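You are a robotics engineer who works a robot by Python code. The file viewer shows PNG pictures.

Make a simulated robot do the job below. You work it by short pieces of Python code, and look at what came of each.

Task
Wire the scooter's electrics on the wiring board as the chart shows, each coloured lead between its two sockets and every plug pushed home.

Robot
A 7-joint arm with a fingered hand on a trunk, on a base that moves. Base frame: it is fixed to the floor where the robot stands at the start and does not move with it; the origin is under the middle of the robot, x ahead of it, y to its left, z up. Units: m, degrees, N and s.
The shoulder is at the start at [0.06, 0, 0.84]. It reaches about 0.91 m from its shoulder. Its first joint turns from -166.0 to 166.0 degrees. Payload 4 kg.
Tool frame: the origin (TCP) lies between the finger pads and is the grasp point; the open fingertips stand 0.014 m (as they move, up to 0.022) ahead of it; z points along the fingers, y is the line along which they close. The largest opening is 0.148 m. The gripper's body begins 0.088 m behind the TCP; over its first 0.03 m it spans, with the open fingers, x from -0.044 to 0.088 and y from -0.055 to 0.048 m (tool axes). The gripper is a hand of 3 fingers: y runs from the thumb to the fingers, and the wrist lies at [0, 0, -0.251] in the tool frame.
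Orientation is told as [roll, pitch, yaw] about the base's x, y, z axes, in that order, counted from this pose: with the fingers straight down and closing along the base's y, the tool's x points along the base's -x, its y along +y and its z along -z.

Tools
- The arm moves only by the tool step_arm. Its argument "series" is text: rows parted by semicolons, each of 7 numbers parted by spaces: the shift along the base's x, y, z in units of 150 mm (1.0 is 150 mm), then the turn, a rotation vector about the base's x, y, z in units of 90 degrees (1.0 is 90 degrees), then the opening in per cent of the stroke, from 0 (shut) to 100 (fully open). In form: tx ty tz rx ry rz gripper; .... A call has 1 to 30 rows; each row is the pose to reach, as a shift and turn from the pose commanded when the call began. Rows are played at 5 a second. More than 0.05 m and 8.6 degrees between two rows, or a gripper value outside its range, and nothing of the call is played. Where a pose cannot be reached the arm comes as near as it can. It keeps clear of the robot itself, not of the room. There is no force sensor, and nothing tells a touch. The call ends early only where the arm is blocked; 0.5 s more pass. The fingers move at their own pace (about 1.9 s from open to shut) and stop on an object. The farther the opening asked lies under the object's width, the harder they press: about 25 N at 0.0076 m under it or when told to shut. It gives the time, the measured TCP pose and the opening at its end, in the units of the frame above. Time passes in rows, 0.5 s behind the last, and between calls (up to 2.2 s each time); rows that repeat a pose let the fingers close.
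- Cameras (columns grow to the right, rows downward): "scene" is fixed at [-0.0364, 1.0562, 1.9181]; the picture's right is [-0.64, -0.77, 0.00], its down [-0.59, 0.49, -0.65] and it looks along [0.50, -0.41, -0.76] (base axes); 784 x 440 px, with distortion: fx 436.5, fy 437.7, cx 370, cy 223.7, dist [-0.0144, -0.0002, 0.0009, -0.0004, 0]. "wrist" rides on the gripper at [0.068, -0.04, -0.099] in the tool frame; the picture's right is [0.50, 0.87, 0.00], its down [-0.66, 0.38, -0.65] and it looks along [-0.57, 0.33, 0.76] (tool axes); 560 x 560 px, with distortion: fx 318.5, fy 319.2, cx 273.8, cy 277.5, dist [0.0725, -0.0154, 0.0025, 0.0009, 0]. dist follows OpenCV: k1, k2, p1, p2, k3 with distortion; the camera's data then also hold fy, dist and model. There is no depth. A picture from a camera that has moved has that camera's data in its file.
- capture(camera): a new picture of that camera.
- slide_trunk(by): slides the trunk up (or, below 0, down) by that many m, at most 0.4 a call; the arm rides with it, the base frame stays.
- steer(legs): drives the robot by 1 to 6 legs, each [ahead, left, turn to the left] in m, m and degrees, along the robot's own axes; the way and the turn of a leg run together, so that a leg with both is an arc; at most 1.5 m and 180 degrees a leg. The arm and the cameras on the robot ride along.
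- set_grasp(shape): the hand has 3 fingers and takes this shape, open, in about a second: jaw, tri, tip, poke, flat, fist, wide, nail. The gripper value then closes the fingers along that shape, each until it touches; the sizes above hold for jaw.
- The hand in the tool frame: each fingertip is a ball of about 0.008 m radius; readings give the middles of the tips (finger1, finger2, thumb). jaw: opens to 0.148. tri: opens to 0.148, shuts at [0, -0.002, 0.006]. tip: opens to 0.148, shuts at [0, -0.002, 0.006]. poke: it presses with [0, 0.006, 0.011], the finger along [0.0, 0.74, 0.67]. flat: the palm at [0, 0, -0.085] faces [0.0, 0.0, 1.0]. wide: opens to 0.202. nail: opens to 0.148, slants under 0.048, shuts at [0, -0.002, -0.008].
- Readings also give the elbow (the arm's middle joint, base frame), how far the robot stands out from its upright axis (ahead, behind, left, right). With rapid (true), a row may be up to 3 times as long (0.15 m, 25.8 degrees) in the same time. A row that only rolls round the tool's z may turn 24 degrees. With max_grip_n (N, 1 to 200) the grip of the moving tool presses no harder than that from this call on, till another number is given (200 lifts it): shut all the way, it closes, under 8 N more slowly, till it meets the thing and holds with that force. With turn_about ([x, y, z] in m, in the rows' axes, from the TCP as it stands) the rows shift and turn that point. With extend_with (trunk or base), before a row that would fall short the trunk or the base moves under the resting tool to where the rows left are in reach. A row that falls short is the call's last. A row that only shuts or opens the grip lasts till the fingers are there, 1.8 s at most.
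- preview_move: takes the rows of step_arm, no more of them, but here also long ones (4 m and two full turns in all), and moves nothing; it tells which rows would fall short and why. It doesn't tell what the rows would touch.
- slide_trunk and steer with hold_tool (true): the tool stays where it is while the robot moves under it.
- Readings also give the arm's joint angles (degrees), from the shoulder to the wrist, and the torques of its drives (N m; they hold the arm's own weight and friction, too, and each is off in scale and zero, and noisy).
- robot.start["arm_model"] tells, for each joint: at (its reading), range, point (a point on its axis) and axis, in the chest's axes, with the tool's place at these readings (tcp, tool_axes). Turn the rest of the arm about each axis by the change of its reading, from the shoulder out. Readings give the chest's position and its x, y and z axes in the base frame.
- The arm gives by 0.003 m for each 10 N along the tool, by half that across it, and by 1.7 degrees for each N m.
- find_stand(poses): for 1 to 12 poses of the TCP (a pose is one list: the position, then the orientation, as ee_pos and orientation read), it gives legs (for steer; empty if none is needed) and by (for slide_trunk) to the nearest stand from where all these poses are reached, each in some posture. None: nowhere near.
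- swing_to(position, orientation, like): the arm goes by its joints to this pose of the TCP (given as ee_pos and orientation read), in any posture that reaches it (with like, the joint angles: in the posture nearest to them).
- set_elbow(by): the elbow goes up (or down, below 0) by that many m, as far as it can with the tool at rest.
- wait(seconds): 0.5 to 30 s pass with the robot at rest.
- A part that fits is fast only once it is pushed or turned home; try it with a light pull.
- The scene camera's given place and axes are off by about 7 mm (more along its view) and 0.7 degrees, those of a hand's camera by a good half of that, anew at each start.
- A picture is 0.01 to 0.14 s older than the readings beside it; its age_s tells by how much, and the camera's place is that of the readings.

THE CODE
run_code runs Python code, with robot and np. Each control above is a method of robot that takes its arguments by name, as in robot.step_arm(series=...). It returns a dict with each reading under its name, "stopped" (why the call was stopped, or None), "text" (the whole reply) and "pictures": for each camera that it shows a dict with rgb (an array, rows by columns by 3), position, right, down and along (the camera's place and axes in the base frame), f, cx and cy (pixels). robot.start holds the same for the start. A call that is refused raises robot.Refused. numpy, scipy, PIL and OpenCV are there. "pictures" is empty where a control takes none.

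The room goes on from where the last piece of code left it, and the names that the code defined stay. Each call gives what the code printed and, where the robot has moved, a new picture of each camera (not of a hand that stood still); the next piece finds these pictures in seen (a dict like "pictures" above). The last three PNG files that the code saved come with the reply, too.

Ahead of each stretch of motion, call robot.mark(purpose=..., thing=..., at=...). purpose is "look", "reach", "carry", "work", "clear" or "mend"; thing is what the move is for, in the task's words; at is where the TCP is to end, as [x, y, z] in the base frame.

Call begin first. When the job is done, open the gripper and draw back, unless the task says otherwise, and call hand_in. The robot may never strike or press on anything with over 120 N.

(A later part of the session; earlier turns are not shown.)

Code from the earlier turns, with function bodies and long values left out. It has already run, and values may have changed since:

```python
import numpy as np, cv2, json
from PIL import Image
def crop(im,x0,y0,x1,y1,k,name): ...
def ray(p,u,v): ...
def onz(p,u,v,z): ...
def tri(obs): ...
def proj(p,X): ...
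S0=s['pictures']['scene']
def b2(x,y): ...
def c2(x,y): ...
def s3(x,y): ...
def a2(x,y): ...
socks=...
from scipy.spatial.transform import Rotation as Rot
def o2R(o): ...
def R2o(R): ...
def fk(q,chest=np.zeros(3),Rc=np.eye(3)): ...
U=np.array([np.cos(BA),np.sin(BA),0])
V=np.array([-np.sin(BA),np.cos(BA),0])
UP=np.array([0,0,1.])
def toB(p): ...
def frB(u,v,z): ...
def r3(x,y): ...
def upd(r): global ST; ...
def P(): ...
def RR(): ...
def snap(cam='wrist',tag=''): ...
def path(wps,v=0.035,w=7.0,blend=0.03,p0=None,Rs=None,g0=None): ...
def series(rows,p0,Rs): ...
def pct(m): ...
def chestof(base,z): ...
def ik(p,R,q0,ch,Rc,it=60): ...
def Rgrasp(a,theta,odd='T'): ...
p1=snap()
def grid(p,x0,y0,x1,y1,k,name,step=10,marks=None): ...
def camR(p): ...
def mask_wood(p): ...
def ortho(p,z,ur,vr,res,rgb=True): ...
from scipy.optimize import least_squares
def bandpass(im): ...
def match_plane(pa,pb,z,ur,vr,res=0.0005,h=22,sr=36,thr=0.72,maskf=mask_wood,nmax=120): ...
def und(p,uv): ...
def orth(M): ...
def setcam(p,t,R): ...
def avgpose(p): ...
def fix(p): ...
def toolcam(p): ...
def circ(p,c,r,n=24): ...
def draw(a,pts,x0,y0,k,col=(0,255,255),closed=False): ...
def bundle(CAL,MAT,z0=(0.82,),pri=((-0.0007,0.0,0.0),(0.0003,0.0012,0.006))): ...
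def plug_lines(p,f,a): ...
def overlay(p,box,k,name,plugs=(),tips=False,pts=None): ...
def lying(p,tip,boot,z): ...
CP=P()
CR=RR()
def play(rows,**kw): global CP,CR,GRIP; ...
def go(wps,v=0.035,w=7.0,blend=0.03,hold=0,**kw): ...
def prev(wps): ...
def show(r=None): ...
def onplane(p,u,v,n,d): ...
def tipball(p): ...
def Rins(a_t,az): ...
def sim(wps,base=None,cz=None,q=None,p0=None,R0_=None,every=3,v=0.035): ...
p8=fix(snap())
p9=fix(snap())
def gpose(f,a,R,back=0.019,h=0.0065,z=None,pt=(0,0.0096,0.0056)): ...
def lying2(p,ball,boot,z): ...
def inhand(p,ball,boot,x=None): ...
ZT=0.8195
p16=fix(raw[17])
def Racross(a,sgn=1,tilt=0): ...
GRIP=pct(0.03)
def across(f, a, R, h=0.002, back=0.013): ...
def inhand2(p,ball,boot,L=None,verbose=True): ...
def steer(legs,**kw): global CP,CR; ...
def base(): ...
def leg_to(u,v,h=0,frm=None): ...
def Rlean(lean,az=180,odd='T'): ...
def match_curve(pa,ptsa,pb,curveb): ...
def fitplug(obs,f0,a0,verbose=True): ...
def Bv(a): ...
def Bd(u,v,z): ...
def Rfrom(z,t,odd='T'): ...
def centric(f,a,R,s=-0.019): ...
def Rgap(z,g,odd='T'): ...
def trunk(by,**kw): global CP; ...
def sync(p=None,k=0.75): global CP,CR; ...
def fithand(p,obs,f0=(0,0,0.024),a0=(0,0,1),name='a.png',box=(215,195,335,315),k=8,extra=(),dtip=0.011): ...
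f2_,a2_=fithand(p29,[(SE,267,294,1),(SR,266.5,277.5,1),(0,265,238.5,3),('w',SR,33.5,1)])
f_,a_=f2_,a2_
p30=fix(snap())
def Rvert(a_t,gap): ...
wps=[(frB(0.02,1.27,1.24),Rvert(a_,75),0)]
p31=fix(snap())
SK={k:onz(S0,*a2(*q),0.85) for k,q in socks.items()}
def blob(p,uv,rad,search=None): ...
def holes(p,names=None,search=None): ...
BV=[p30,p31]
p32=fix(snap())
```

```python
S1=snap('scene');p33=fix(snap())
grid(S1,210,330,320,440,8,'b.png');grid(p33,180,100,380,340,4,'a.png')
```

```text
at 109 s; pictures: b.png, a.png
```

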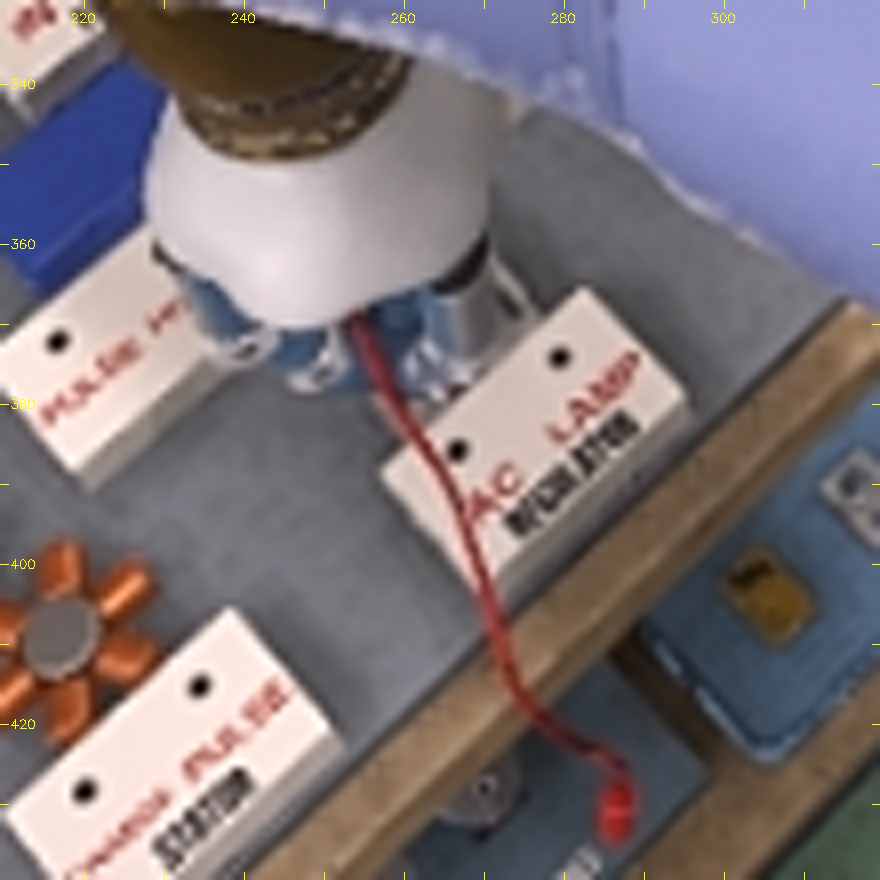

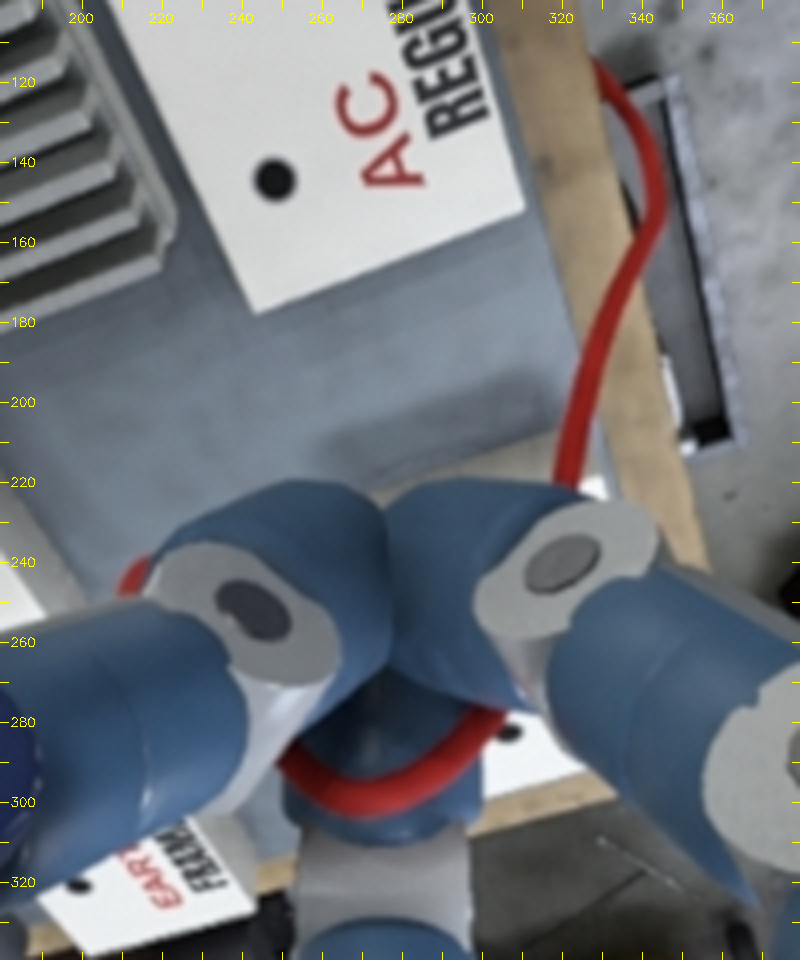

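```python
OBS={k:[] for k in SK}
for p in (p30,p31):
    for k,b in holes(p,search=9).items(): OBS[k].append((p,b[0],b[1]))
for k,q in dict(REG_AC=(248,144.5),REG_LAMP=(220,76),CDI_COIL=(82,185),CDI_POWER=(121,231),ST_PULSE=(307,282)).items():
    b=blob(p32,q,4.5);print(k,b)
    if b is not None: OBS[k].append((p32,b[0],b[1]))
for k,o in OBS.items():
    if len(o)>1:
        x,e=tri(o);print(k,toB(x),np.round(np.array(e)*1e3,1))
b=blob(p32,(248,144.5),5);x=tri(OBS['REG_AC'])[0];print('hole radius',b[2]*((x-p32['position'])@np.array(p32['along']))/318.5)
print('block corner top',toB(tri([(p32,243.5,177.5),(p31,274.5,100)])[0]),toB(tri([(p32,310.5,151.5),(p31,284,49)])[0]))
ZB=np.mean([tri(o)[0][2] for o in OBS.values() if len(o)>1]);print(ZB)
o=ortho(p31,ZB,(-0.03,0.42),(0.9,1.5),0.0006)[0];Image.fromarray(o).save('a.png')
o=ortho(S0,ZB,(-0.03,0.42),(0.9,1.5),0.0006)[0];Image.fromarray(o).save('b.png')
```

```text
REG_AC [248.3891 144.7396   4.985 ]
REG_LAMP [219.6459  75.9559   6.2847]
CDI_COIL [ 81.6753 185.5315   4.662 ]
CDI_POWER [121.2469 230.7082   3.7949]
ST_PULSE None
SW_BAT [0.2764 1.1697 0.8595] [0.2 0.2]
SW_IGN [0.2766 1.1299 0.8598] [0.2 0.2]
SW_HORN [0.2769 1.0902 0.8598] [0.2 0.2]
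CDI_COIL [0.1583 1.2586 0.8597] [0.8 0.8]
HORN_IN [0.1603 1.0962 0.8601] [0.2 0.2]
REG_AC [0.0402 1.2717 0.864 ] [0.4 0.4]
REG_LAMP [0.0399 1.2323 0.8673] [0.3 0.3]
hole radius 0.003190105444391251
block corner top [0.0531 1.2926 0.859 ] [0.0019 1.2904 0.8605]
0.8614454147042444
at 109 s; pictures: a.png, b.png
```

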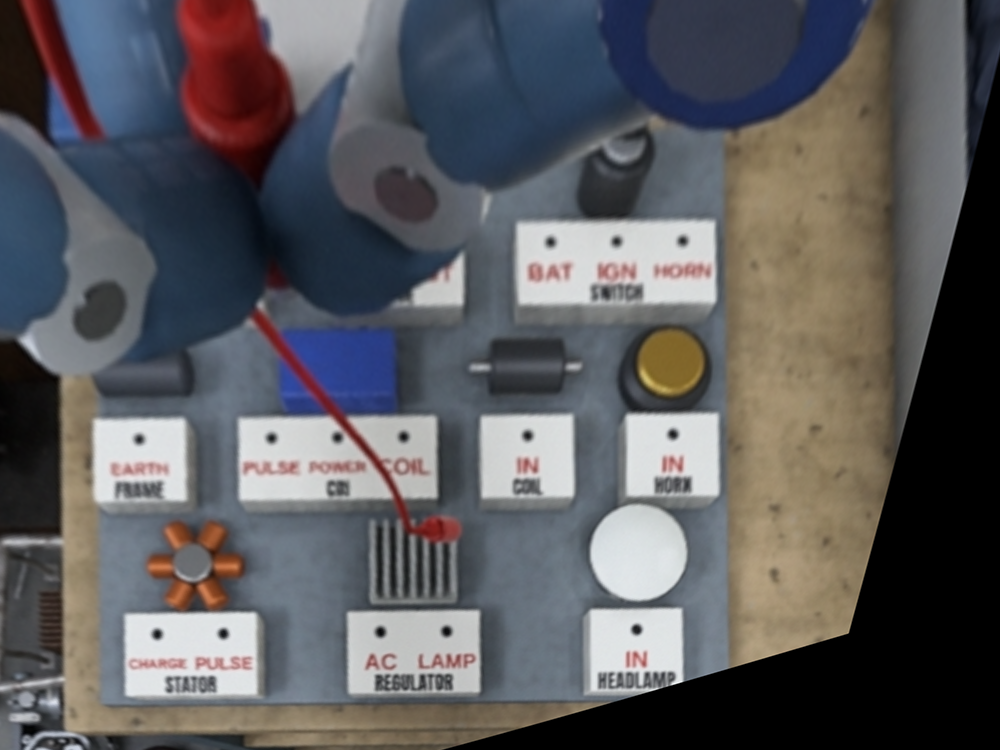

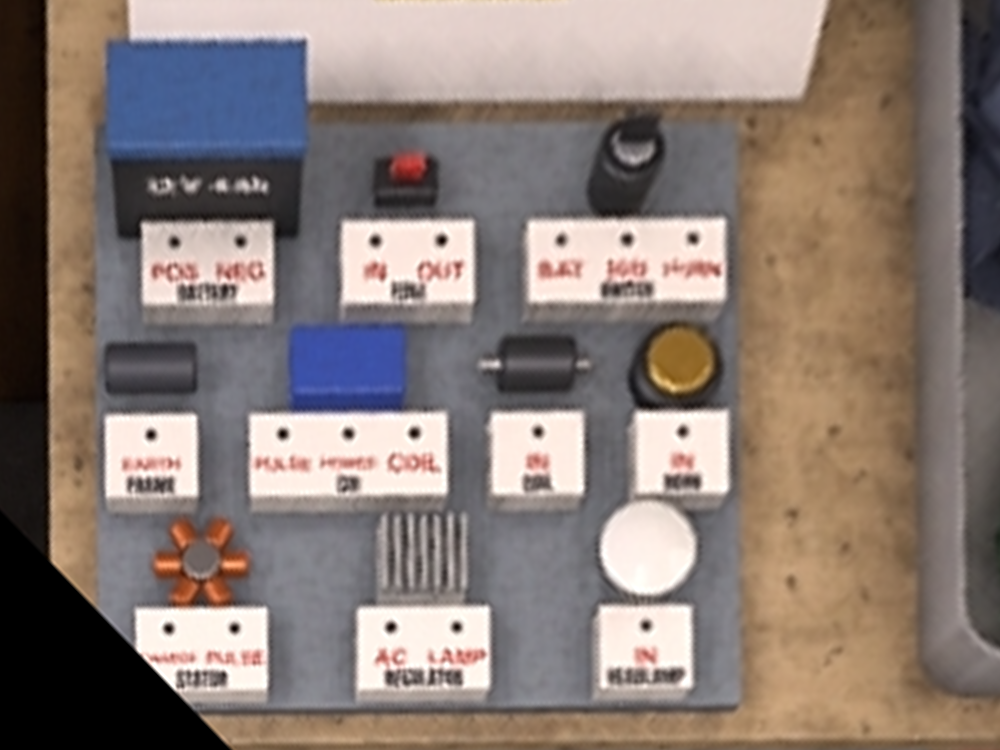

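```python
ZB=0.8598
est={k:np.mean([onz(p,u,v,ZB) for p,u,v in o],axis=0) for k,o in OBS.items() if len(o)}
hs=holes(S0,search=3)
pts=[est[k] for k in est if k in hs];uv=[hs[k][:2] for k in est if k in hs];print(len(pts))
for pw in (p1,p9,p16,p8):
    pw=fix(pw) if pw is p1 else pw
    m=match_plane(pw,S0,ZT,(-0.02,0.55),(-0.02,0.4),res=0.001,h=20,sr=10,thr=0.75,nmax=40);print(len(m))
    for q in m: pts.append(onz(pw,q[0],q[1],ZT));uv.append(q[2:4])
pts=np.array(pts);uv=np.array(uv)
RS0=orth(camR(S0));TS0=np.array(S0['position'])
def sc(x,p=S0): return setcam(p,TS0+x[:3],Rot.from_rotvec(x[3:]).as_matrix()@RS0)
sol=least_squares(lambda x:np.r_[((proj(sc(x),pts)-uv)/0.25).ravel(),x[:3]/0.01,x[3:]/0.012],np.zeros(6),loss='soft_l1',x_scale=0.001)
XS=sol.x;print(XS[:3]*1e3,np.degrees(XS[3:]),np.median(np.abs(sol.fun))*0.25)
def fixs(p): return sc(XS,p)
SC0=fixs(S0)
for k in SK:
    e=onz(SC0,*hs[k][:2],ZB) if k in hs else None
    print(k,None if k not in est else toB(est[k]),None if e is None else toB(e))
    SK[k]=est[k] if k in est else e
a=grid(SC0,125,265,345,440,5,'a.png');grid(p31,85,20,385,260,4,'b.png')
```

```text
14
32
11
0
6
[-9.792   9.1135  5.64  ] [-0.1126 -0.1387 -0.0111] 0.08333859577965086
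BAT_POS None [0.2741 1.4034 0.8598]
BAT_NEG None [0.2747 1.3633 0.8598]
FUSE_IN None [0.275  1.2818 0.8598]
FUSE_OUT None [0.2756 1.2419 0.8598]
SW_BAT [0.2762 1.1698 0.8598] [0.2759 1.169  0.8598]
SW_IGN [0.2766 1.1299 0.8598] [0.2761 1.1293 0.8598]
SW_HORN [0.2769 1.0902 0.8598] [0.2768 1.0894 0.8598]
EARTH [0.1574 1.4173 0.8598] [0.1574 1.4176 0.8598]
CDI_PULSE [0.158  1.3376 0.8598] [0.158  1.3378 0.8598]
CDI_POWER [0.1573 1.2987 0.8598] [0.1582 1.2982 0.8598]
CDI_COIL [0.1583 1.2586 0.8598] [0.1586 1.2583 0.8598]
COIL_IN [0.1596 1.1834 0.8598] [0.1595 1.1833 0.8598]
HORN_IN [0.1604 1.0961 0.8598] [0.1595 1.096  0.8598]
ST_CHARGE [0.04   1.4065 0.8598] [0.0402 1.4069 0.8598]
ST_PULSE [0.0404 1.3666 0.8598] [0.0404 1.3671 0.8598]
REG_AC [0.0409 1.2725 0.8598] [0.041  1.2725 0.8598]
REG_LAMP [0.0413 1.2328 0.8598] [0.0411 1.2327 0.8598]
LAMP_IN [0.0428 1.1178 0.8598] [0.0423 1.1181 0.8598]
at 109 s; pictures: a.png, b.png
```

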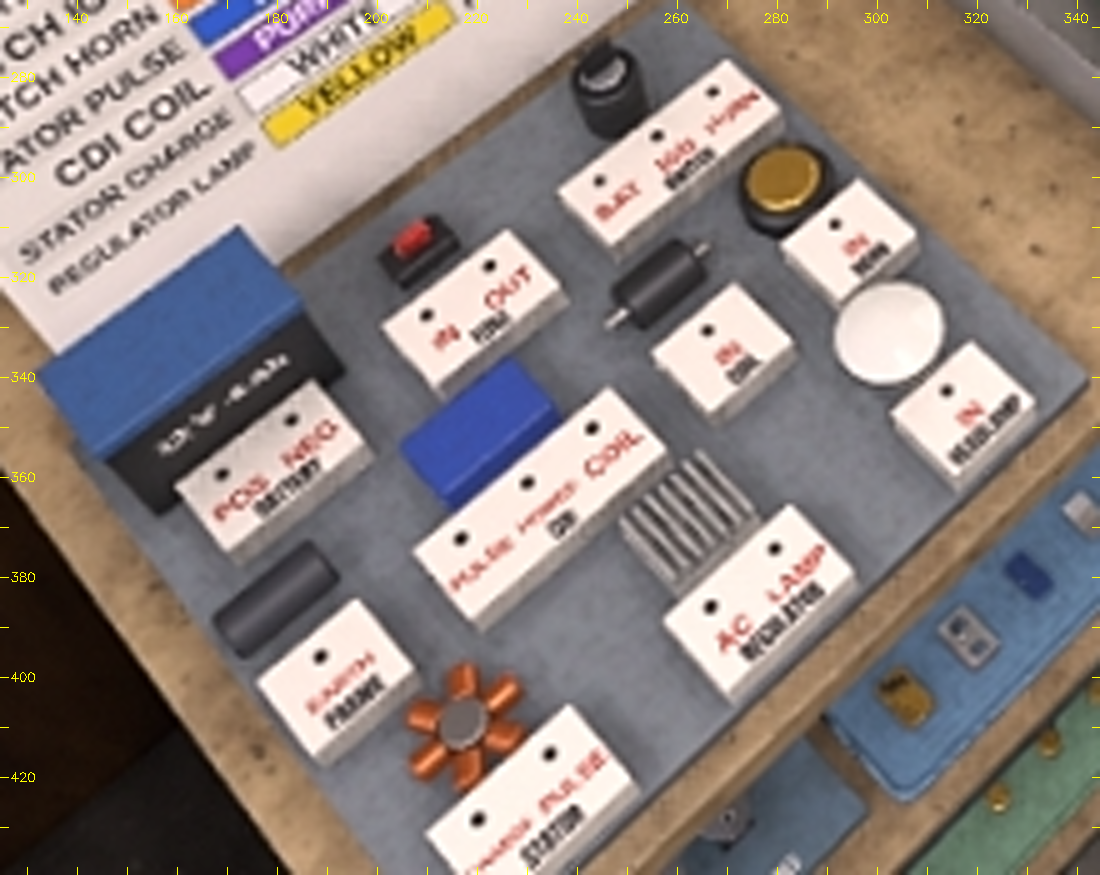

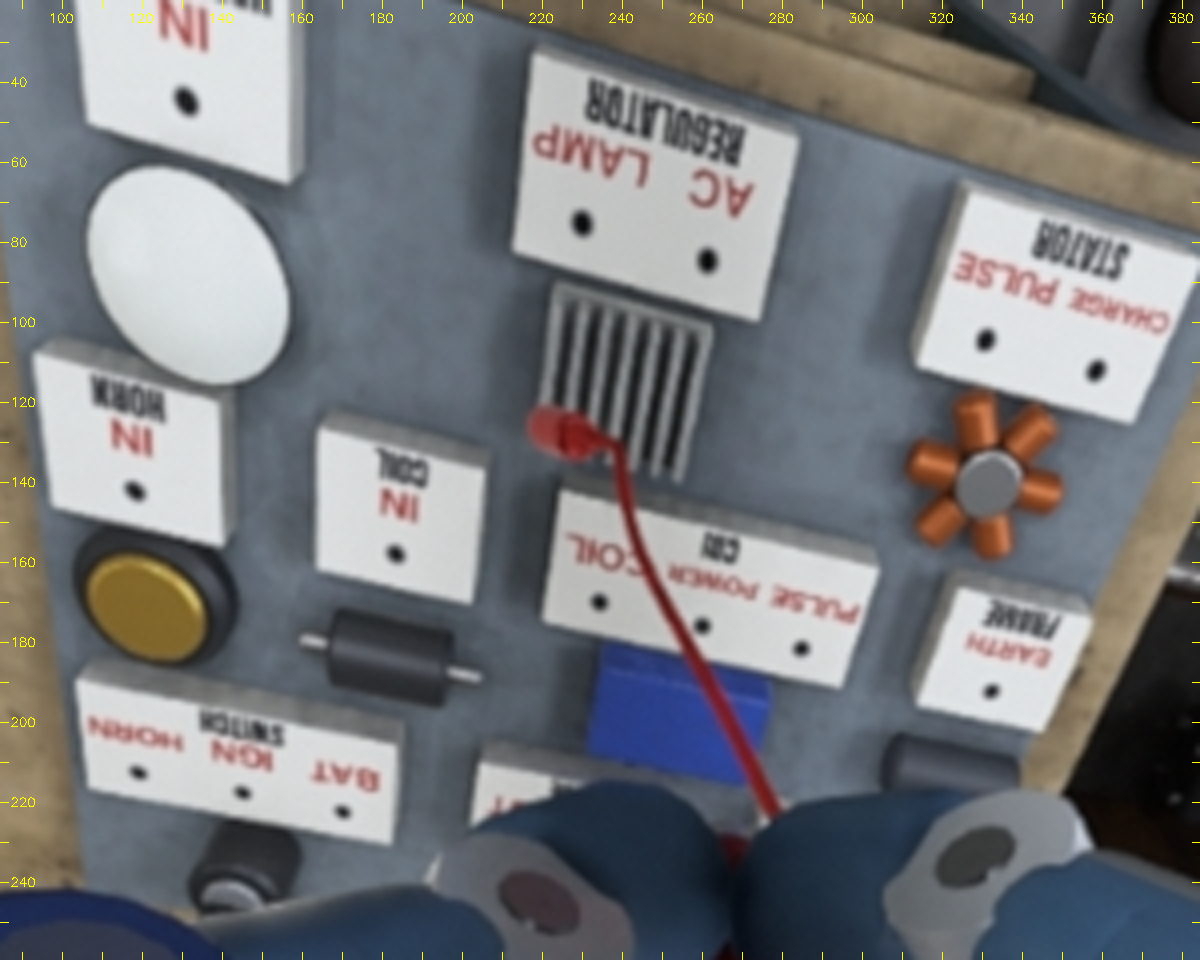

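```python
def T3(*o):
    x,e=tri(o);return toB(x).round(4),round(max(e)*1e3,1)
print('horn',T3((p31,121.5,171.5),(p30,268,77),(SC0,281.5,300)))
print('cdi',T3((p31,277,196),(SC0,212.5,361),(p32,65,192)),T3((p31,235,187),(p32,15,222)))
print('stator',T3((p31,331.5,140.5),(SC0,217,409)))
print('board corner',T3((p31,397,82),(p32,331,293)),T3((p30,108,42),(SC0,342,340.5)))
print('battery',[toB(onz(SC0,*q,z)).round(3) for z in(.91,.92) for q in[(185.5,325),(145,356.5)]],toB(onz(SC0,157,367.5,.8375)),toB(onz(SC0,193.5,339.5,.8375)))
print('edge',[toB(onz(p31,*q,ZT)).round(3) for q in[(420,73),(300,42),(210,18)]])
robot.mark(purpose='mend',thing='red lead, lay it on the bench after the plug slipped',at=frB(0.09,1.015,0.87).tolist())
sync(p33)
wps=[(frB(-0.01,1.275,1.05),None,0),(frB(-0.01,1.27,1.25),None,0)]
sim(wps+[(frB(0.26,0.98,1.24),None,0),(frB(0.25,0.98,1.15),None,0),(frB(0.09,1.015,0.88),None,0)],every=4)
r=go(wps,v=0.018);show()
```

```text
horn (array([0.2029, 1.0975, 0.8601]), 1.1)
cdi (array([0.2563, 1.3231, 0.7401]), 33.1) (array([0.1621, 1.2555, 0.9131]), 7.0)
stator (array([0.0852, 1.3873, 0.8524]), 0.3)
board corner (array([0.0111, 1.4484, 0.8392]), 11.9) (array([0.0039, 1.0528, 0.8329]), 2.5)
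battery [array([0.294, 1.326, 0.91 ]), array([0.291, 1.439, 0.91 ]), array([0.287, 1.326, 0.92 ]), array([0.284, 1.439, 0.92 ])] [0.2911 1.4364 0.8375] [0.291  1.3297 0.8375]
edge [array([-0.015,  1.48 ,  0.82 ]), array([-0.007,  1.311,  0.82 ]), array([-0.001,  1.198,  0.82 ])]
0 [0.024 1.276 0.99 ] [  -7.   11.    3.  112.    3.   58. -122.] e 0.0 elb [-0.26  1.21  1.38] wr [0.028 1.262 1.24 ]
4 [-0.01   1.273  1.11 ] [  -7.   -1.    3.  104.    3.   78. -121.] e 0.0 elb [-0.32  1.2   1.4 ] wr [-0.005  1.26   1.361]
8 [-0.004  1.264  1.241] [  -6.    2.    3.   77.    3.  101. -121.] e 0.0 elb [-0.31  1.2   1.39] wr [0.001 1.25  1.492]
12 [0.085 1.168 1.246] [   4.   20.   -3.   52.    4.  109. -135.] e 0.0 elb [-0.21  1.19  1.36] wr [0.09  1.154 1.497]
16 [0.18  1.066 1.243] [  15.   44.    0.   14.    3.  111. -143.] e 0.061 elb [-0.09  1.12  1.25] wr [0.143 1.062 1.475]
20 [0.257 0.981 1.217] [  21.   50.   -0.   14.    3.  109. -149.] e 0.088 elb [-0.08  1.09  1.23] wr [0.163 1.002 1.423]
24 [0.214 0.988 1.089] [  21.   58.   -0.   14.    3.  108. -150.] e 0.011 elb [-0.06  1.08  1.18] wr [0.206 0.979 1.335]
28 [0.143 1.003 0.97 ] [  22.   37.   -0.   75.    3.   70. -154.] e 0.0 elb [-0.14  1.11  1.31] wr [0.148 0.99  1.22 ]
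32 [0.09  1.015 0.88 ] [  23.   35.   -0.   96.    3.   51. -156.] e 0.0 elb [-0.15  1.11  1.31] wr [0.095 1.001 1.13 ]
t 115.2 stopped None B [-0.0084  1.2711  1.2507] ori [2.9, -1.3, 46.4] open 0.0 meas-cmd mm [1.5 1.2 0.7] [-0.  -0.2  0.1]
  q [-6.5, 1.8, 3.7, 75.9, 3.2, 102.7, -119.3] tq [0.08, -5.78, 0.32, -6.48, 0.07, 0.02, 0.03] chest z 1.0597
  tips [[5.0, 3.3, 8.4], [-5.9, 3.0, 8.3], [-0.5, -6.9, 6.5]]
at 115 s; pictures: scene, wrist
```

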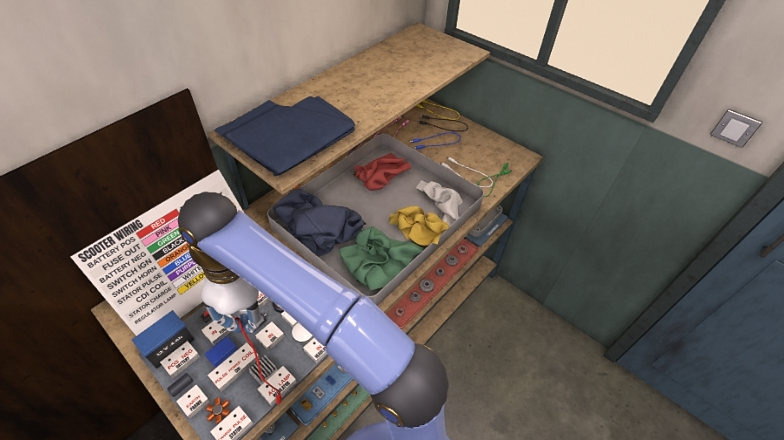

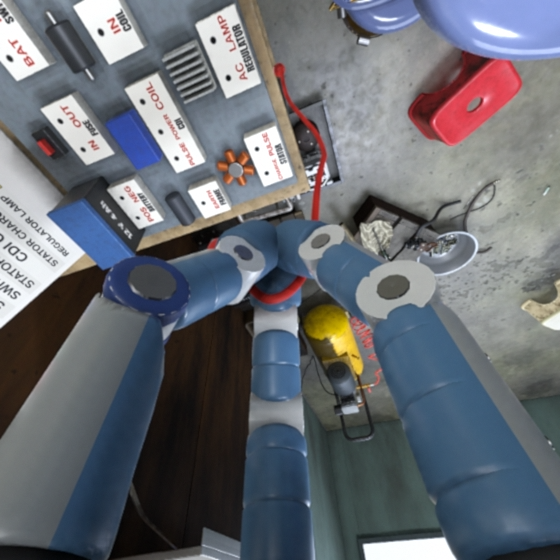

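```python
p34=fix(snap());S1=fixs(snap('scene'));BV.append(p34)
a=grid(p34,250,40,340,130,6,None);b=grid(S1,250,370,310,430,9,None,step=5);Image.fromarray(np.hstack([a,b])).save('a.png')
sync(p34)
wps=[(frB(0.10,0.985,1.25),None,0)]
r=go(wps,v=0.018);show()
upd(robot.wait(seconds=1.5))
p35=fix(snap());S2=fixs(snap('scene'));BV.append(p35)
a=grid(p35,220,20,370,170,4,None);b=grid(S2,280,240,360,320,7.5,None,step=5);Image.fromarray(np.hstack([a,b])).save('b.png')
```

```text
t 121.6 stopped None B [0.0839 1.0248 1.2484] ori [2.6, -1.5, 46.3] open 0.0 meas-cmd mm [-20.5  37.8  -1.6] [-0.1 -0.4 -0. ]
  q [24.9, 29.2, 5.6, 37.2, -0.2, 115.3, -150.4] tq [0.19, -10.68, 0.03, -5.54, 0.07, -0.07, -0.01] chest z 1.0596
  tips [[5.0, 3.3, 8.4], [-5.9, 3.0, 8.3], [-0.5, -6.9, 6.5]]
at 124 s; pictures: scene, wrist, a.png, b.png
```

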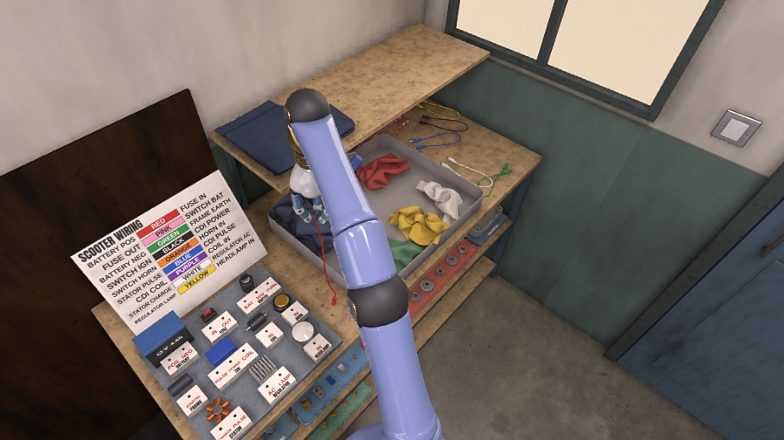

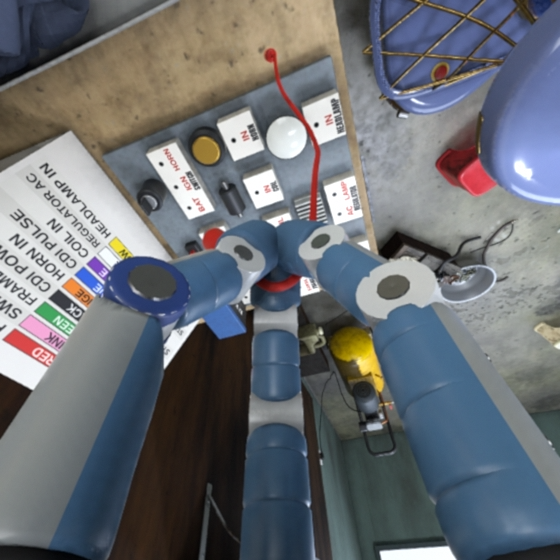

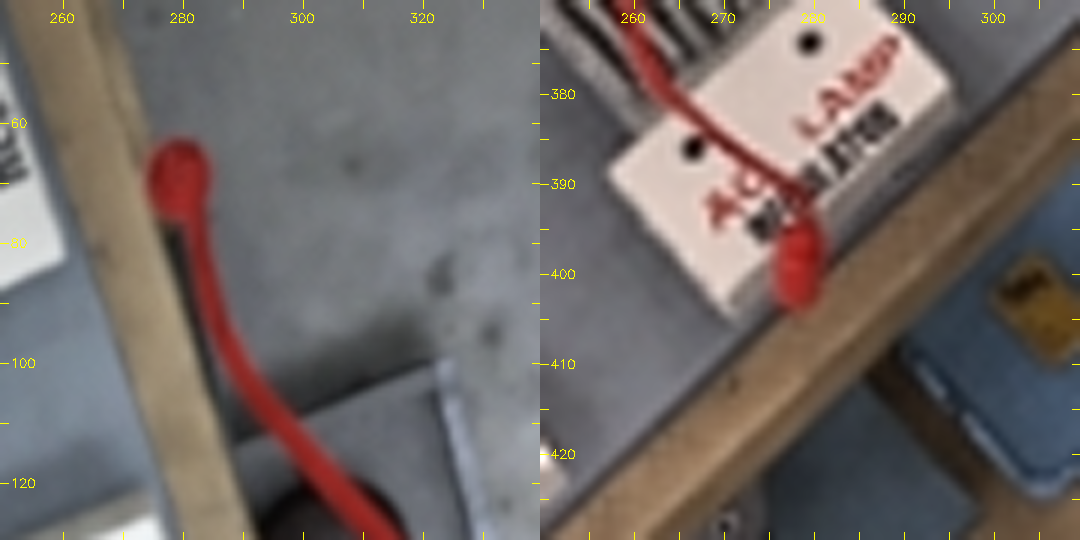

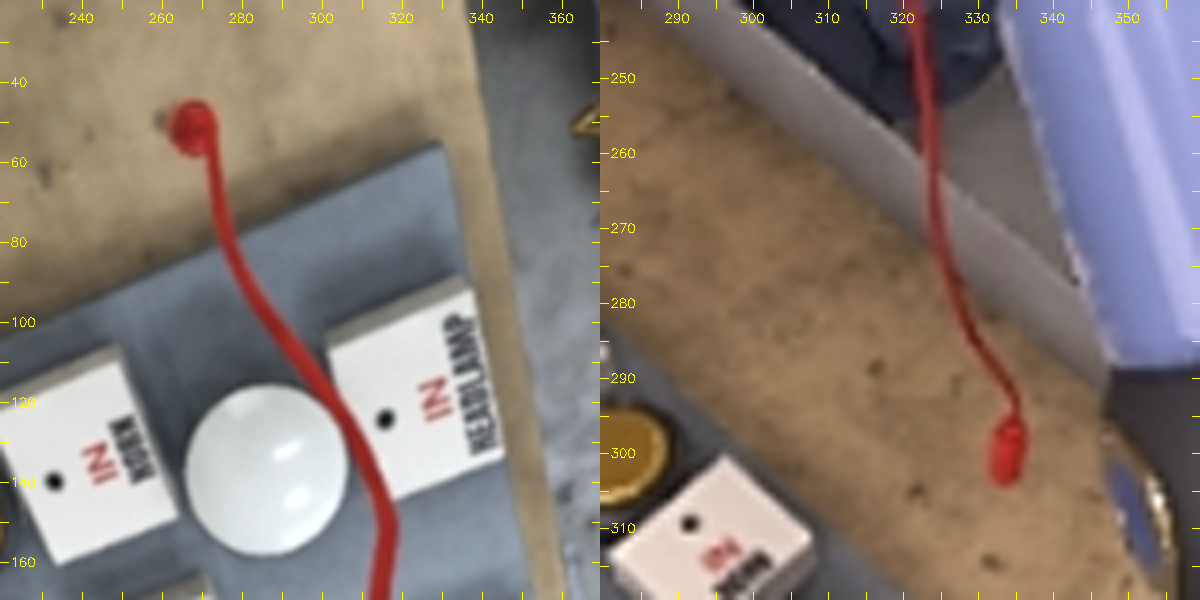

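```python
print(r['text'][:600])
def play(rows,**kw):
    global GRIP,CP,CR
    for i in range(0,len(rows),30):
        ch=rows[i:i+30]
        r=upd(robot.step_arm(series=series(ch,CP,CR),**kw)); GRIP=ch[-1][2]
        CP,CR=ch[-1][0].copy(),ch[-1][1].copy()
        extra=[l for l in r['text'].split('\n') if l.split(':')[0] not in ('time_s','ee_pos','orientation','opening','shape','fingertips','joint angles','joint torques','elbow','trunk travel left (down, up)','robot x, y, heading','stands out','chest position','chest axes')]
        if extra: print('NOTE',extra)
        if r['stopped'] or np.linalg.norm(P()-CP)>0.015:
            print('SHORT/STOPPED',r['stopped'],(P()-CP).round(3));CP,CR=P(),RR();break
    return r
CP,CR=p35['P'].copy(),p35['R'].copy()
print('A',T3((p35,267.5,51.5),(S2,334,300)))
```

```text
time_s: 121.6
ee_pos: [0.4841, 0.7678, 1.2484]
orientation: [2.6, -1.5, 46.3]
opening: 0.0
shape: jaw
fingertips: [[0.005, 0.0033, 0.0084], [-0.0059, 0.003, 0.0083], [-0.0005, -0.0069, 0.0065]]
joint angles: [24.9, 29.2, 5.6, 37.2, -0.2, 115.3, -150.4]
joint torques: [0.19, -10.68, 0.03, -5.54, 0.07, -0.07, -0.01]
elbow: [0.2159, 0.8288, 1.333]
out of reach, approached as far as the arm can: row 16 (row 16: joint 6 at its end (1 is at the shoulder); short by 0.006 m and 0.0 degrees)
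joints allow a turn about the tool's z of: [330.0, -20.0]
trunk travel left (down, up): [-0.495, 0.095]
robot x,
A (array([0.0765, 1.0111, 0.9034]), 0.5)
at 124 s; pictures: none, as the robot has not moved
```

```python
Rl=Rvert([0,0,1],110)
wps=[(frB(0.088,1.012,1.185),None,0),(frB(0.15,1.005,1.11),None,0),(frB(0.21,1.005,0.99),Rl,0),(frB(0.235,1.005,0.885),Rl,0)]
sim(wps,every=4);print(prev(wps)[:200])
r=go(wps,v=0.022);show()
p36=fix(snap());S1=fixs(snap('scene'))
grid(S1,240,200,380,340,7,'b.png')
```

```text
0 [0.084 1.023 1.238] [  25.   28.    5.   40.   -0.  113. -151.] e 0.0 elb [-0.18  1.12  1.34] wr [0.087 1.009 1.489]
4 [0.133 1.007 1.131] [  25.   32.    5.   54.   -0.   95. -151.] e 0.0 elb [-0.16  1.11  1.32] wr [0.135 0.994 1.381]
8 [0.198 1.005 1.014] [  20.   44.    2.   54.   -1.   82. -133.] e 0.0 elb [-0.11  1.11  1.27] wr [0.198 1.002 1.265]
12 [0.233 1.005 0.895] [  18.   57.    1.   52.   -1.   71. -128.] e 0.0 elb [-0.07  1.1   1.21] wr [0.233 1.005 1.146]
13 [0.235 1.005 0.885] [  18.   58.    1.   52.   -1.   71. -128.] e 0.0 elb [-0.07  1.1   1.21] wr [0.235 1.005 1.136]
every row is in reach
fingertips at the last pose, as now bent (base frame): [[0.632, 0.764, 0.877], [0.642, 0.769, 0.877], [0.64, 0.758, 0.878]]
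NOTE ["joints allow a turn about the tool's z of: [320.0, -50.0]"]
t 129.8 stopped None B [0.2362 1.0024 0.8843] ori [-0.2, 0.1, 26.4] open 0.0 meas-cmd mm [ 1.5 -2.4 -0.7] [-0.2  0.   0. ]
  q [18.8, 58.0, 2.2, 51.2, -2.2, 70.9, -127.4] tq [0.4, -14.59, 0.28, -7.02, 0.01, -0.12, -0.02] chest z 1.0596
  tips [[3.7, 2.7, 9.2], [-5.9, 3.0, 8.3], [-0.5, -6.9, 6.5]]
at 130 s; pictures: scene, wrist, b.png
```

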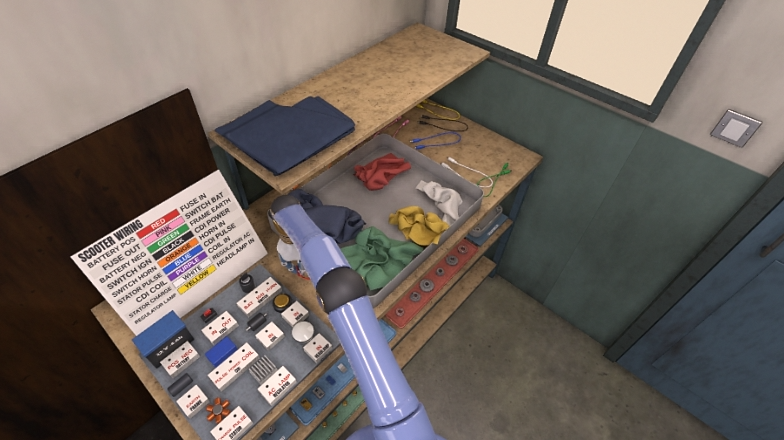

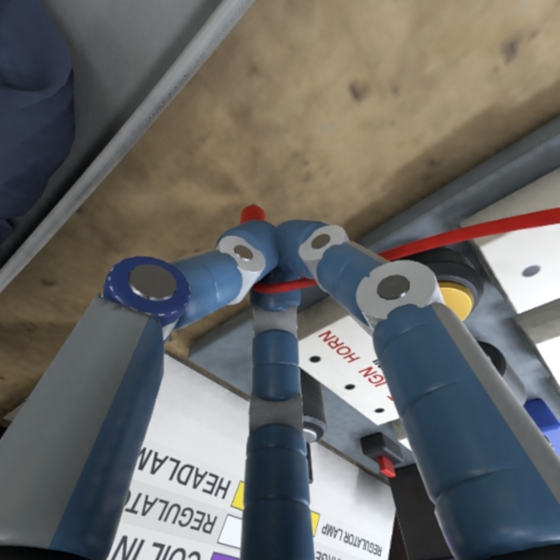

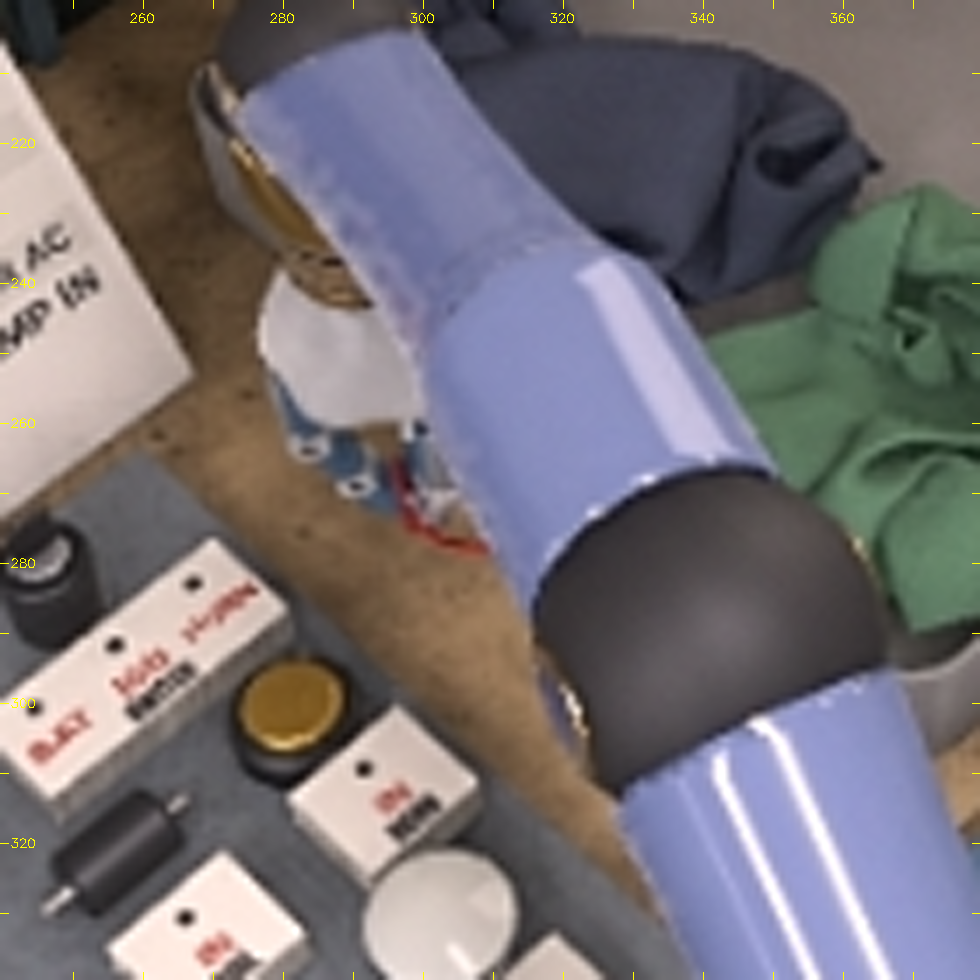

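```python
for x,e in match_curve(p36,[(300,284),(390,253),(450,237),(500,225),(555,214)],S1,[(296,266),(297,272),(300,276),(305,277.5),(310,278)]): print(x,round(e,4))
for d in (0.08,0.1,0.12,0.15,0.18):
    o,e=ray(p36,555,214);x=o+d*e;print(d,toB(x),proj(S1,x))
print(proj(S1,[frB(0.08,1.0,0.825),frB(0.0,1.0,0.825),frB(-0.03,1.0,0.76),p36['P']]))
a=grid(p36,380,160,560,300,4,None);b=grid(S1,320,280,420,380,5.6,None);Image.fromarray(np.hstack([a,b])).save('a.png')
```

```text
[0.2332 1.0111 0.8898] 0.0001
[0.2012 1.0173 0.8922] 0.0
[0.185  1.015  0.9016] 0.0
[0.1752 1.013  0.9084] 0.0001
[0.1679 1.0125 0.9144] 0.0011
0.08 [0.1708 1.001  0.9245] [[312.4569 272.8833]]
0.1 [0.1659 1.015  0.9111] [[310.3134 279.7517]]
0.12 [0.161  1.029  0.8977] [[308.1756 286.6026]]
0.15 [0.1536 1.0499 0.8775] [[304.9798 296.8459]]
0.18 [0.1462 1.0709 0.8573] [[301.7971 307.0493]]
[[337.5909 311.1136]
 [357.6794 329.0916]
 [365.7026 346.5449]
 [298.2987 267.5457]]
at 130 s; pictures: a.png
```

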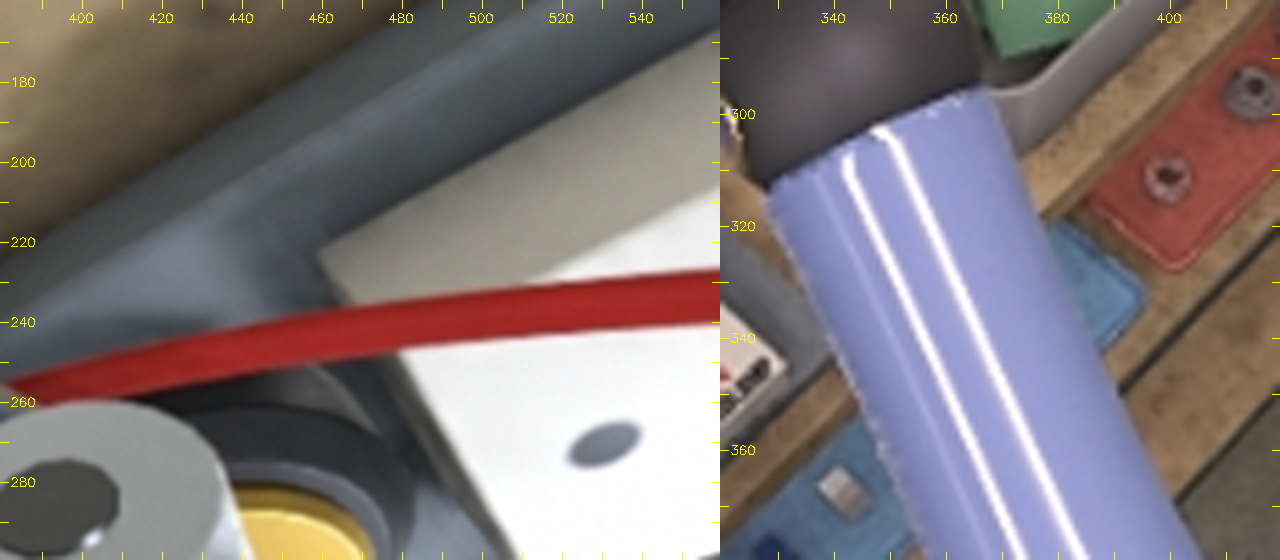

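```python
def play(rows,**kw):
    global GRIP,CP,CR
    for i in range(0,len(rows),30):
        ch=rows[i:i+30]
        r=upd(robot.step_arm(series=series(ch,CP,CR),**kw)); GRIP=ch[-1][2]
        CP,CR=ch[-1][0].copy(),ch[-1][1].copy()
        extra=[l for l in r['text'].split('\n') if l.split(':')[0] not in ('time_s','ee_pos','orientation','opening','shape','fingertips','joint angles','joint torques','elbow','trunk travel left (down, up)','robot x, y, heading','stands out','chest position','chest axes') and not l.startswith('joints allow')]
        if extra: print('NOTE',extra)
        if r['stopped'] or any('out of reach' in l for l in extra):
            print('SHORT/STOPPED',r['stopped'],(P()-CP).round(3));CP,CR=P(),RR();break
    return r
pn=frB(0.243,1.012,0.872)
r=play([(CP+(pn-CP)*0.5,CR,0),(pn,CR,0),(pn,CR,pct(0.06)),(pn,CR,pct(0.06))]);show()
```

```text
t 131.8 stopped None B [0.2449 1.0098 0.8714] ori [0.0, 0.1, 26.6] open 0.0585 meas-cmd mm [ 2.1 -2.  -0.6] [-0.   0.1  0.2]
  q [17.9, 60.2, 2.3, 49.2, -2.3, 70.6, -126.5] tq [0.26, -14.93, 0.07, -6.87, 0.03, 0.01, -0.03] chest z 1.0596
  tips [[33.3, 19.3, 6.0], [-33.1, 19.6, 5.6], [0.5, -37.5, 6.6]]
at 132 s; pictures: scene, wrist
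```

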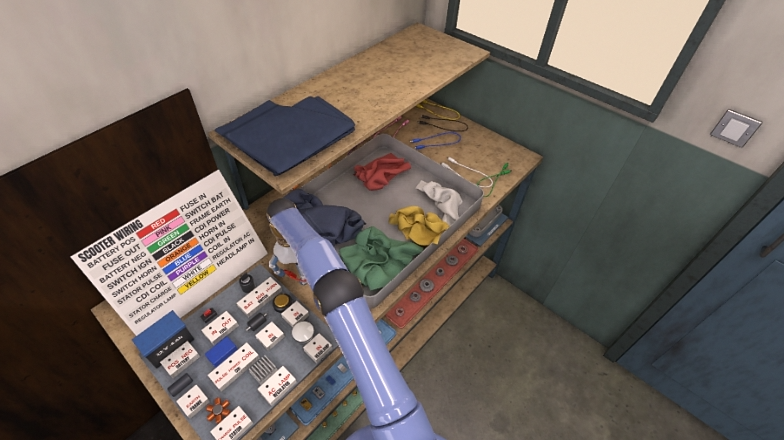

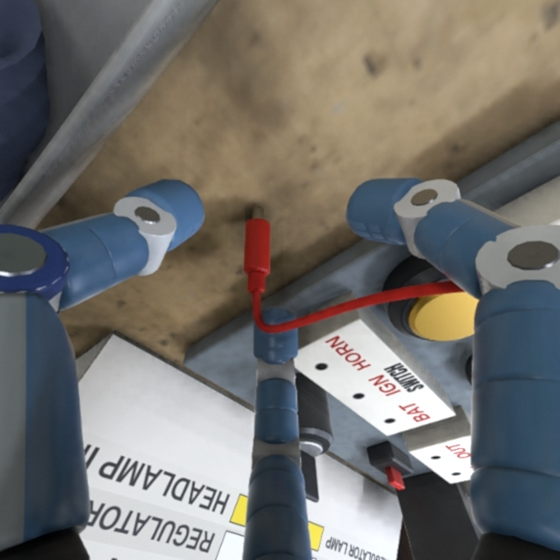

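```python
p37=fix(snap())
wps=[(frB(0.25,1.022,0.93),None,None),(frB(0.12,1.12,1.02),Rvert([0,0,1],20),pct(0.04))]
sim(wps,every=5)
r=go(wps,v=0.025,w=7.5,blend=0.015);show()
p38=fix(snap());S1=fixs(snap('scene'))
grid(S1,260,230,400,370,7,'b.png')
```

```text
0 [0.244 1.014 0.882] [  18.   60.    2.   49.   -2.   72. -126.] e 0.0 elb [-0.06  1.1   1.2 ] wr [0.244 1.014 1.133]
5 [0.218 1.046 0.952] [  14.   48.   -2.   59.    1.   73. -103.] e 0.0 elb [-0.09  1.13  1.26] wr [0.218 1.046 1.203]
10 [0.169 1.083 0.986] [  7.  35.  -9.  76.   5.  70. -70.] e 0.0 elb [-0.14  1.17  1.32] wr [0.169 1.083 1.237]
15 [0.123 1.118 1.018] [ -2.  25. -15.  87.   7.  69. -37.] e 0.0 elb [-0.18  1.19  1.35] wr [0.123 1.118 1.269]
16 [0.12 1.12 1.02] [ -2.  24. -16.  88.   7.  69. -35.] e 0.0 elb [-0.19  1.19  1.35] wr [0.12  1.12  1.271]
t 135.7 stopped None B [0.1219 1.1175 1.0181] ori [0.3, -0.1, -63.4] open 0.04 meas-cmd mm [ 2.2 -2.3 -1.9] [ 0.  -0.3  0.2]
  q [-3.0, 24.0, -16.4, 88.3, 7.2, 68.4, -35.2] tq [0.56, -9.82, -1.15, -6.61, 0.04, 0.16, -0.05] chest z 1.0599
  tips [[23.9, 13.4, 5.4], [-24.8, 14.1, 5.9], [-0.4, -28.2, 5.4]]
at 136 s; pictures: scene, wrist, b.png
```

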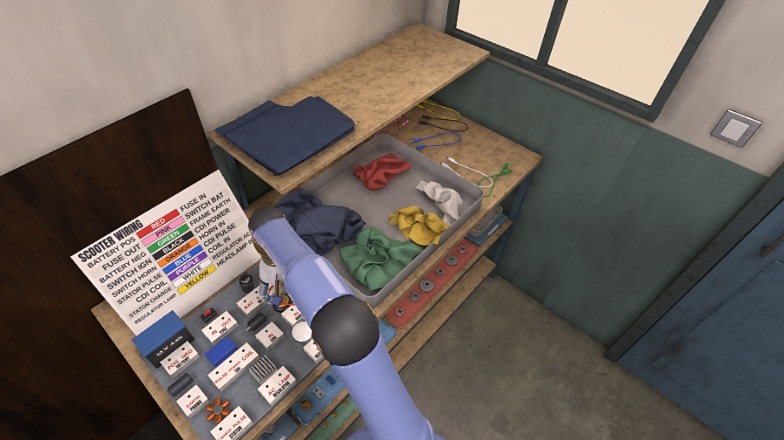

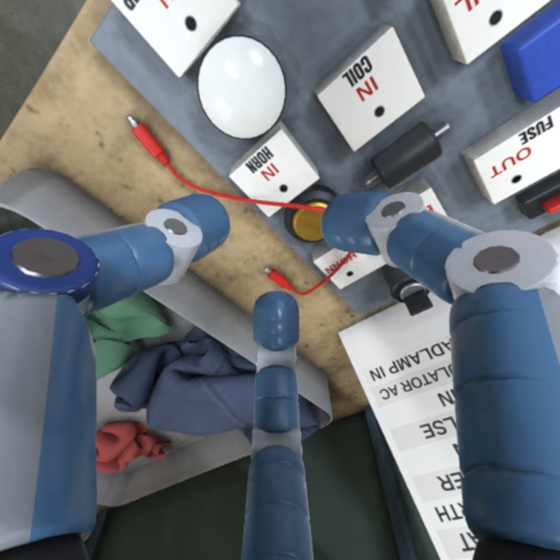

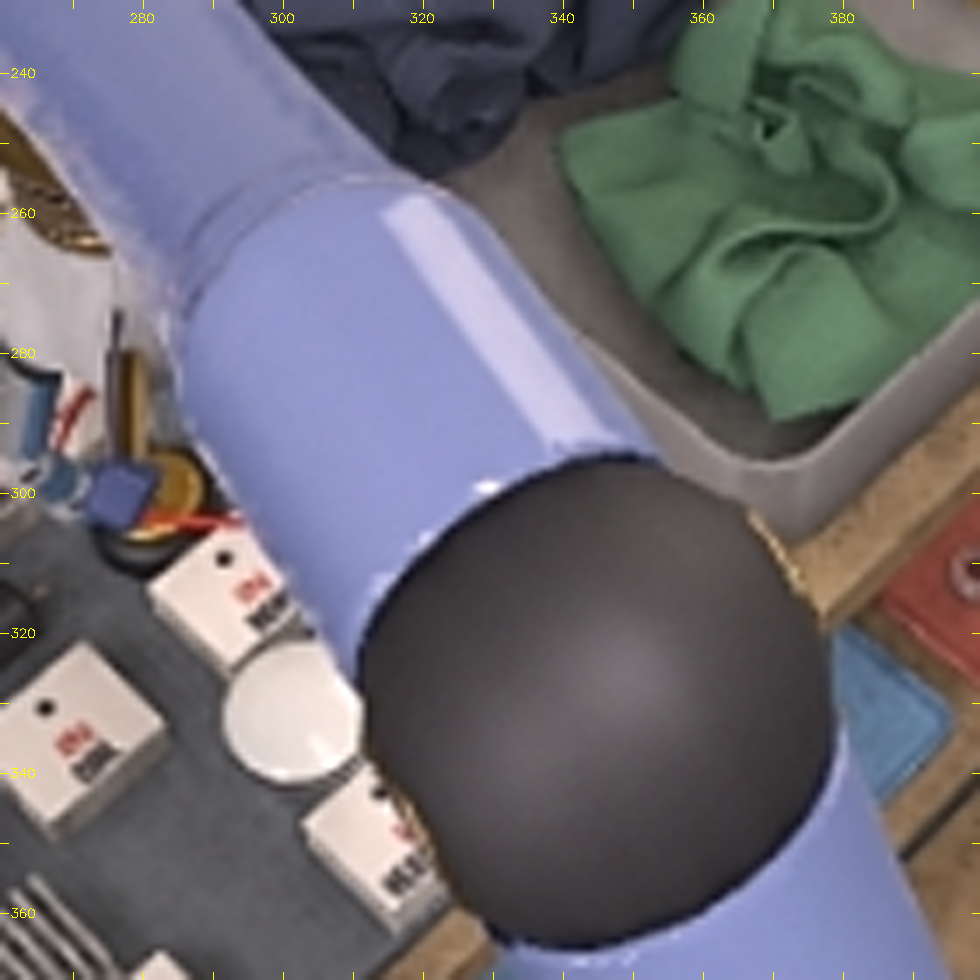

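```python
BV.append(p38)
fA,aA=lying2(p38,(131,119.5),(165.5,161),ZT+0.007);print(toB(fA),Bv(aA))
fB,aB=lying2(p38,(268,269.5),(290,287),ZT+0.008);print(toB(fB),Bv(aB))
robot.mark(purpose='reach',thing='red lead, first plug',at=(fA-0.016*aA+0.008*UP).tolist())
sync(p38)
Rg=Racross(aA,-1);Pg=across(fA,aA,Rg,back=0.016)
wps=[(Pg+0.045*UP,Rg,pct(0.032))]
sim(wps,every=5)
r=go(wps,v=0.025,w=7.5);show()
p39=fix(snap())
overlay(p39,(170,110,380,300),5,'a.png',[(fA,aA)],tips=True)
```

```text
length 0.0384 (0.0413)
[0.0544 1.0268 0.8265] [-0.9885  0.1514  0.    ]
length 0.0377 (0.0413)
[0.2439 1.0119 0.8275] [-0.9975 -0.0708  0.    ]
0 [0.121 1.116 1.016] [ -3.  24. -17.  88.   7.  68. -34.] e 0.0 elb [-0.18  1.2   1.35] wr [0.119 1.116 1.267]
5 [0.106 1.089 0.978] [ -5.  26. -24.  94.  11.  62.  -7.] e 0.0 elb [-0.18  1.2   1.35] wr [0.105 1.09  1.229]
10 [0.091 1.06  0.937] [ -6.  29. -30.  99.  17.  56.  19.] e 0.0 elb [-0.16  1.2   1.34] wr [0.09  1.061 1.188]
15 [0.076 1.032 0.896] [ -7.  34. -37. 103.  26.  52.  43.] e 0.0 elb [-0.14  1.2   1.32] wr [0.076 1.032 1.147]
18 [0.07 1.02 0.88] [ -7.  37. -39. 104.  29.  50.  53.] e 0.0 elb [-0.13  1.2   1.31] wr [0.07 1.02 1.13]
t 139.7 stopped None B [0.0697 1.0213 0.8814] ori [-0.3, 0.2, 177.6] open 0.0328 meas-cmd mm [-0.   0.9  1.9] [ 0.3 -0.2 -0.1]
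  q [-7.5, 36.2, -39.6, 104.2, 29.8, 50.3, 52.2] tq [0.67, -10.36, -3.79, -5.19, 0.06, -0.11, -0.02] chest z 1.0595
  tips [[21.1, 12.5, 6.8], [-22.2, 12.3, 4.6], [0.4, -23.9, 6.2]]
at 140 s; pictures: scene, wrist, a.png
```

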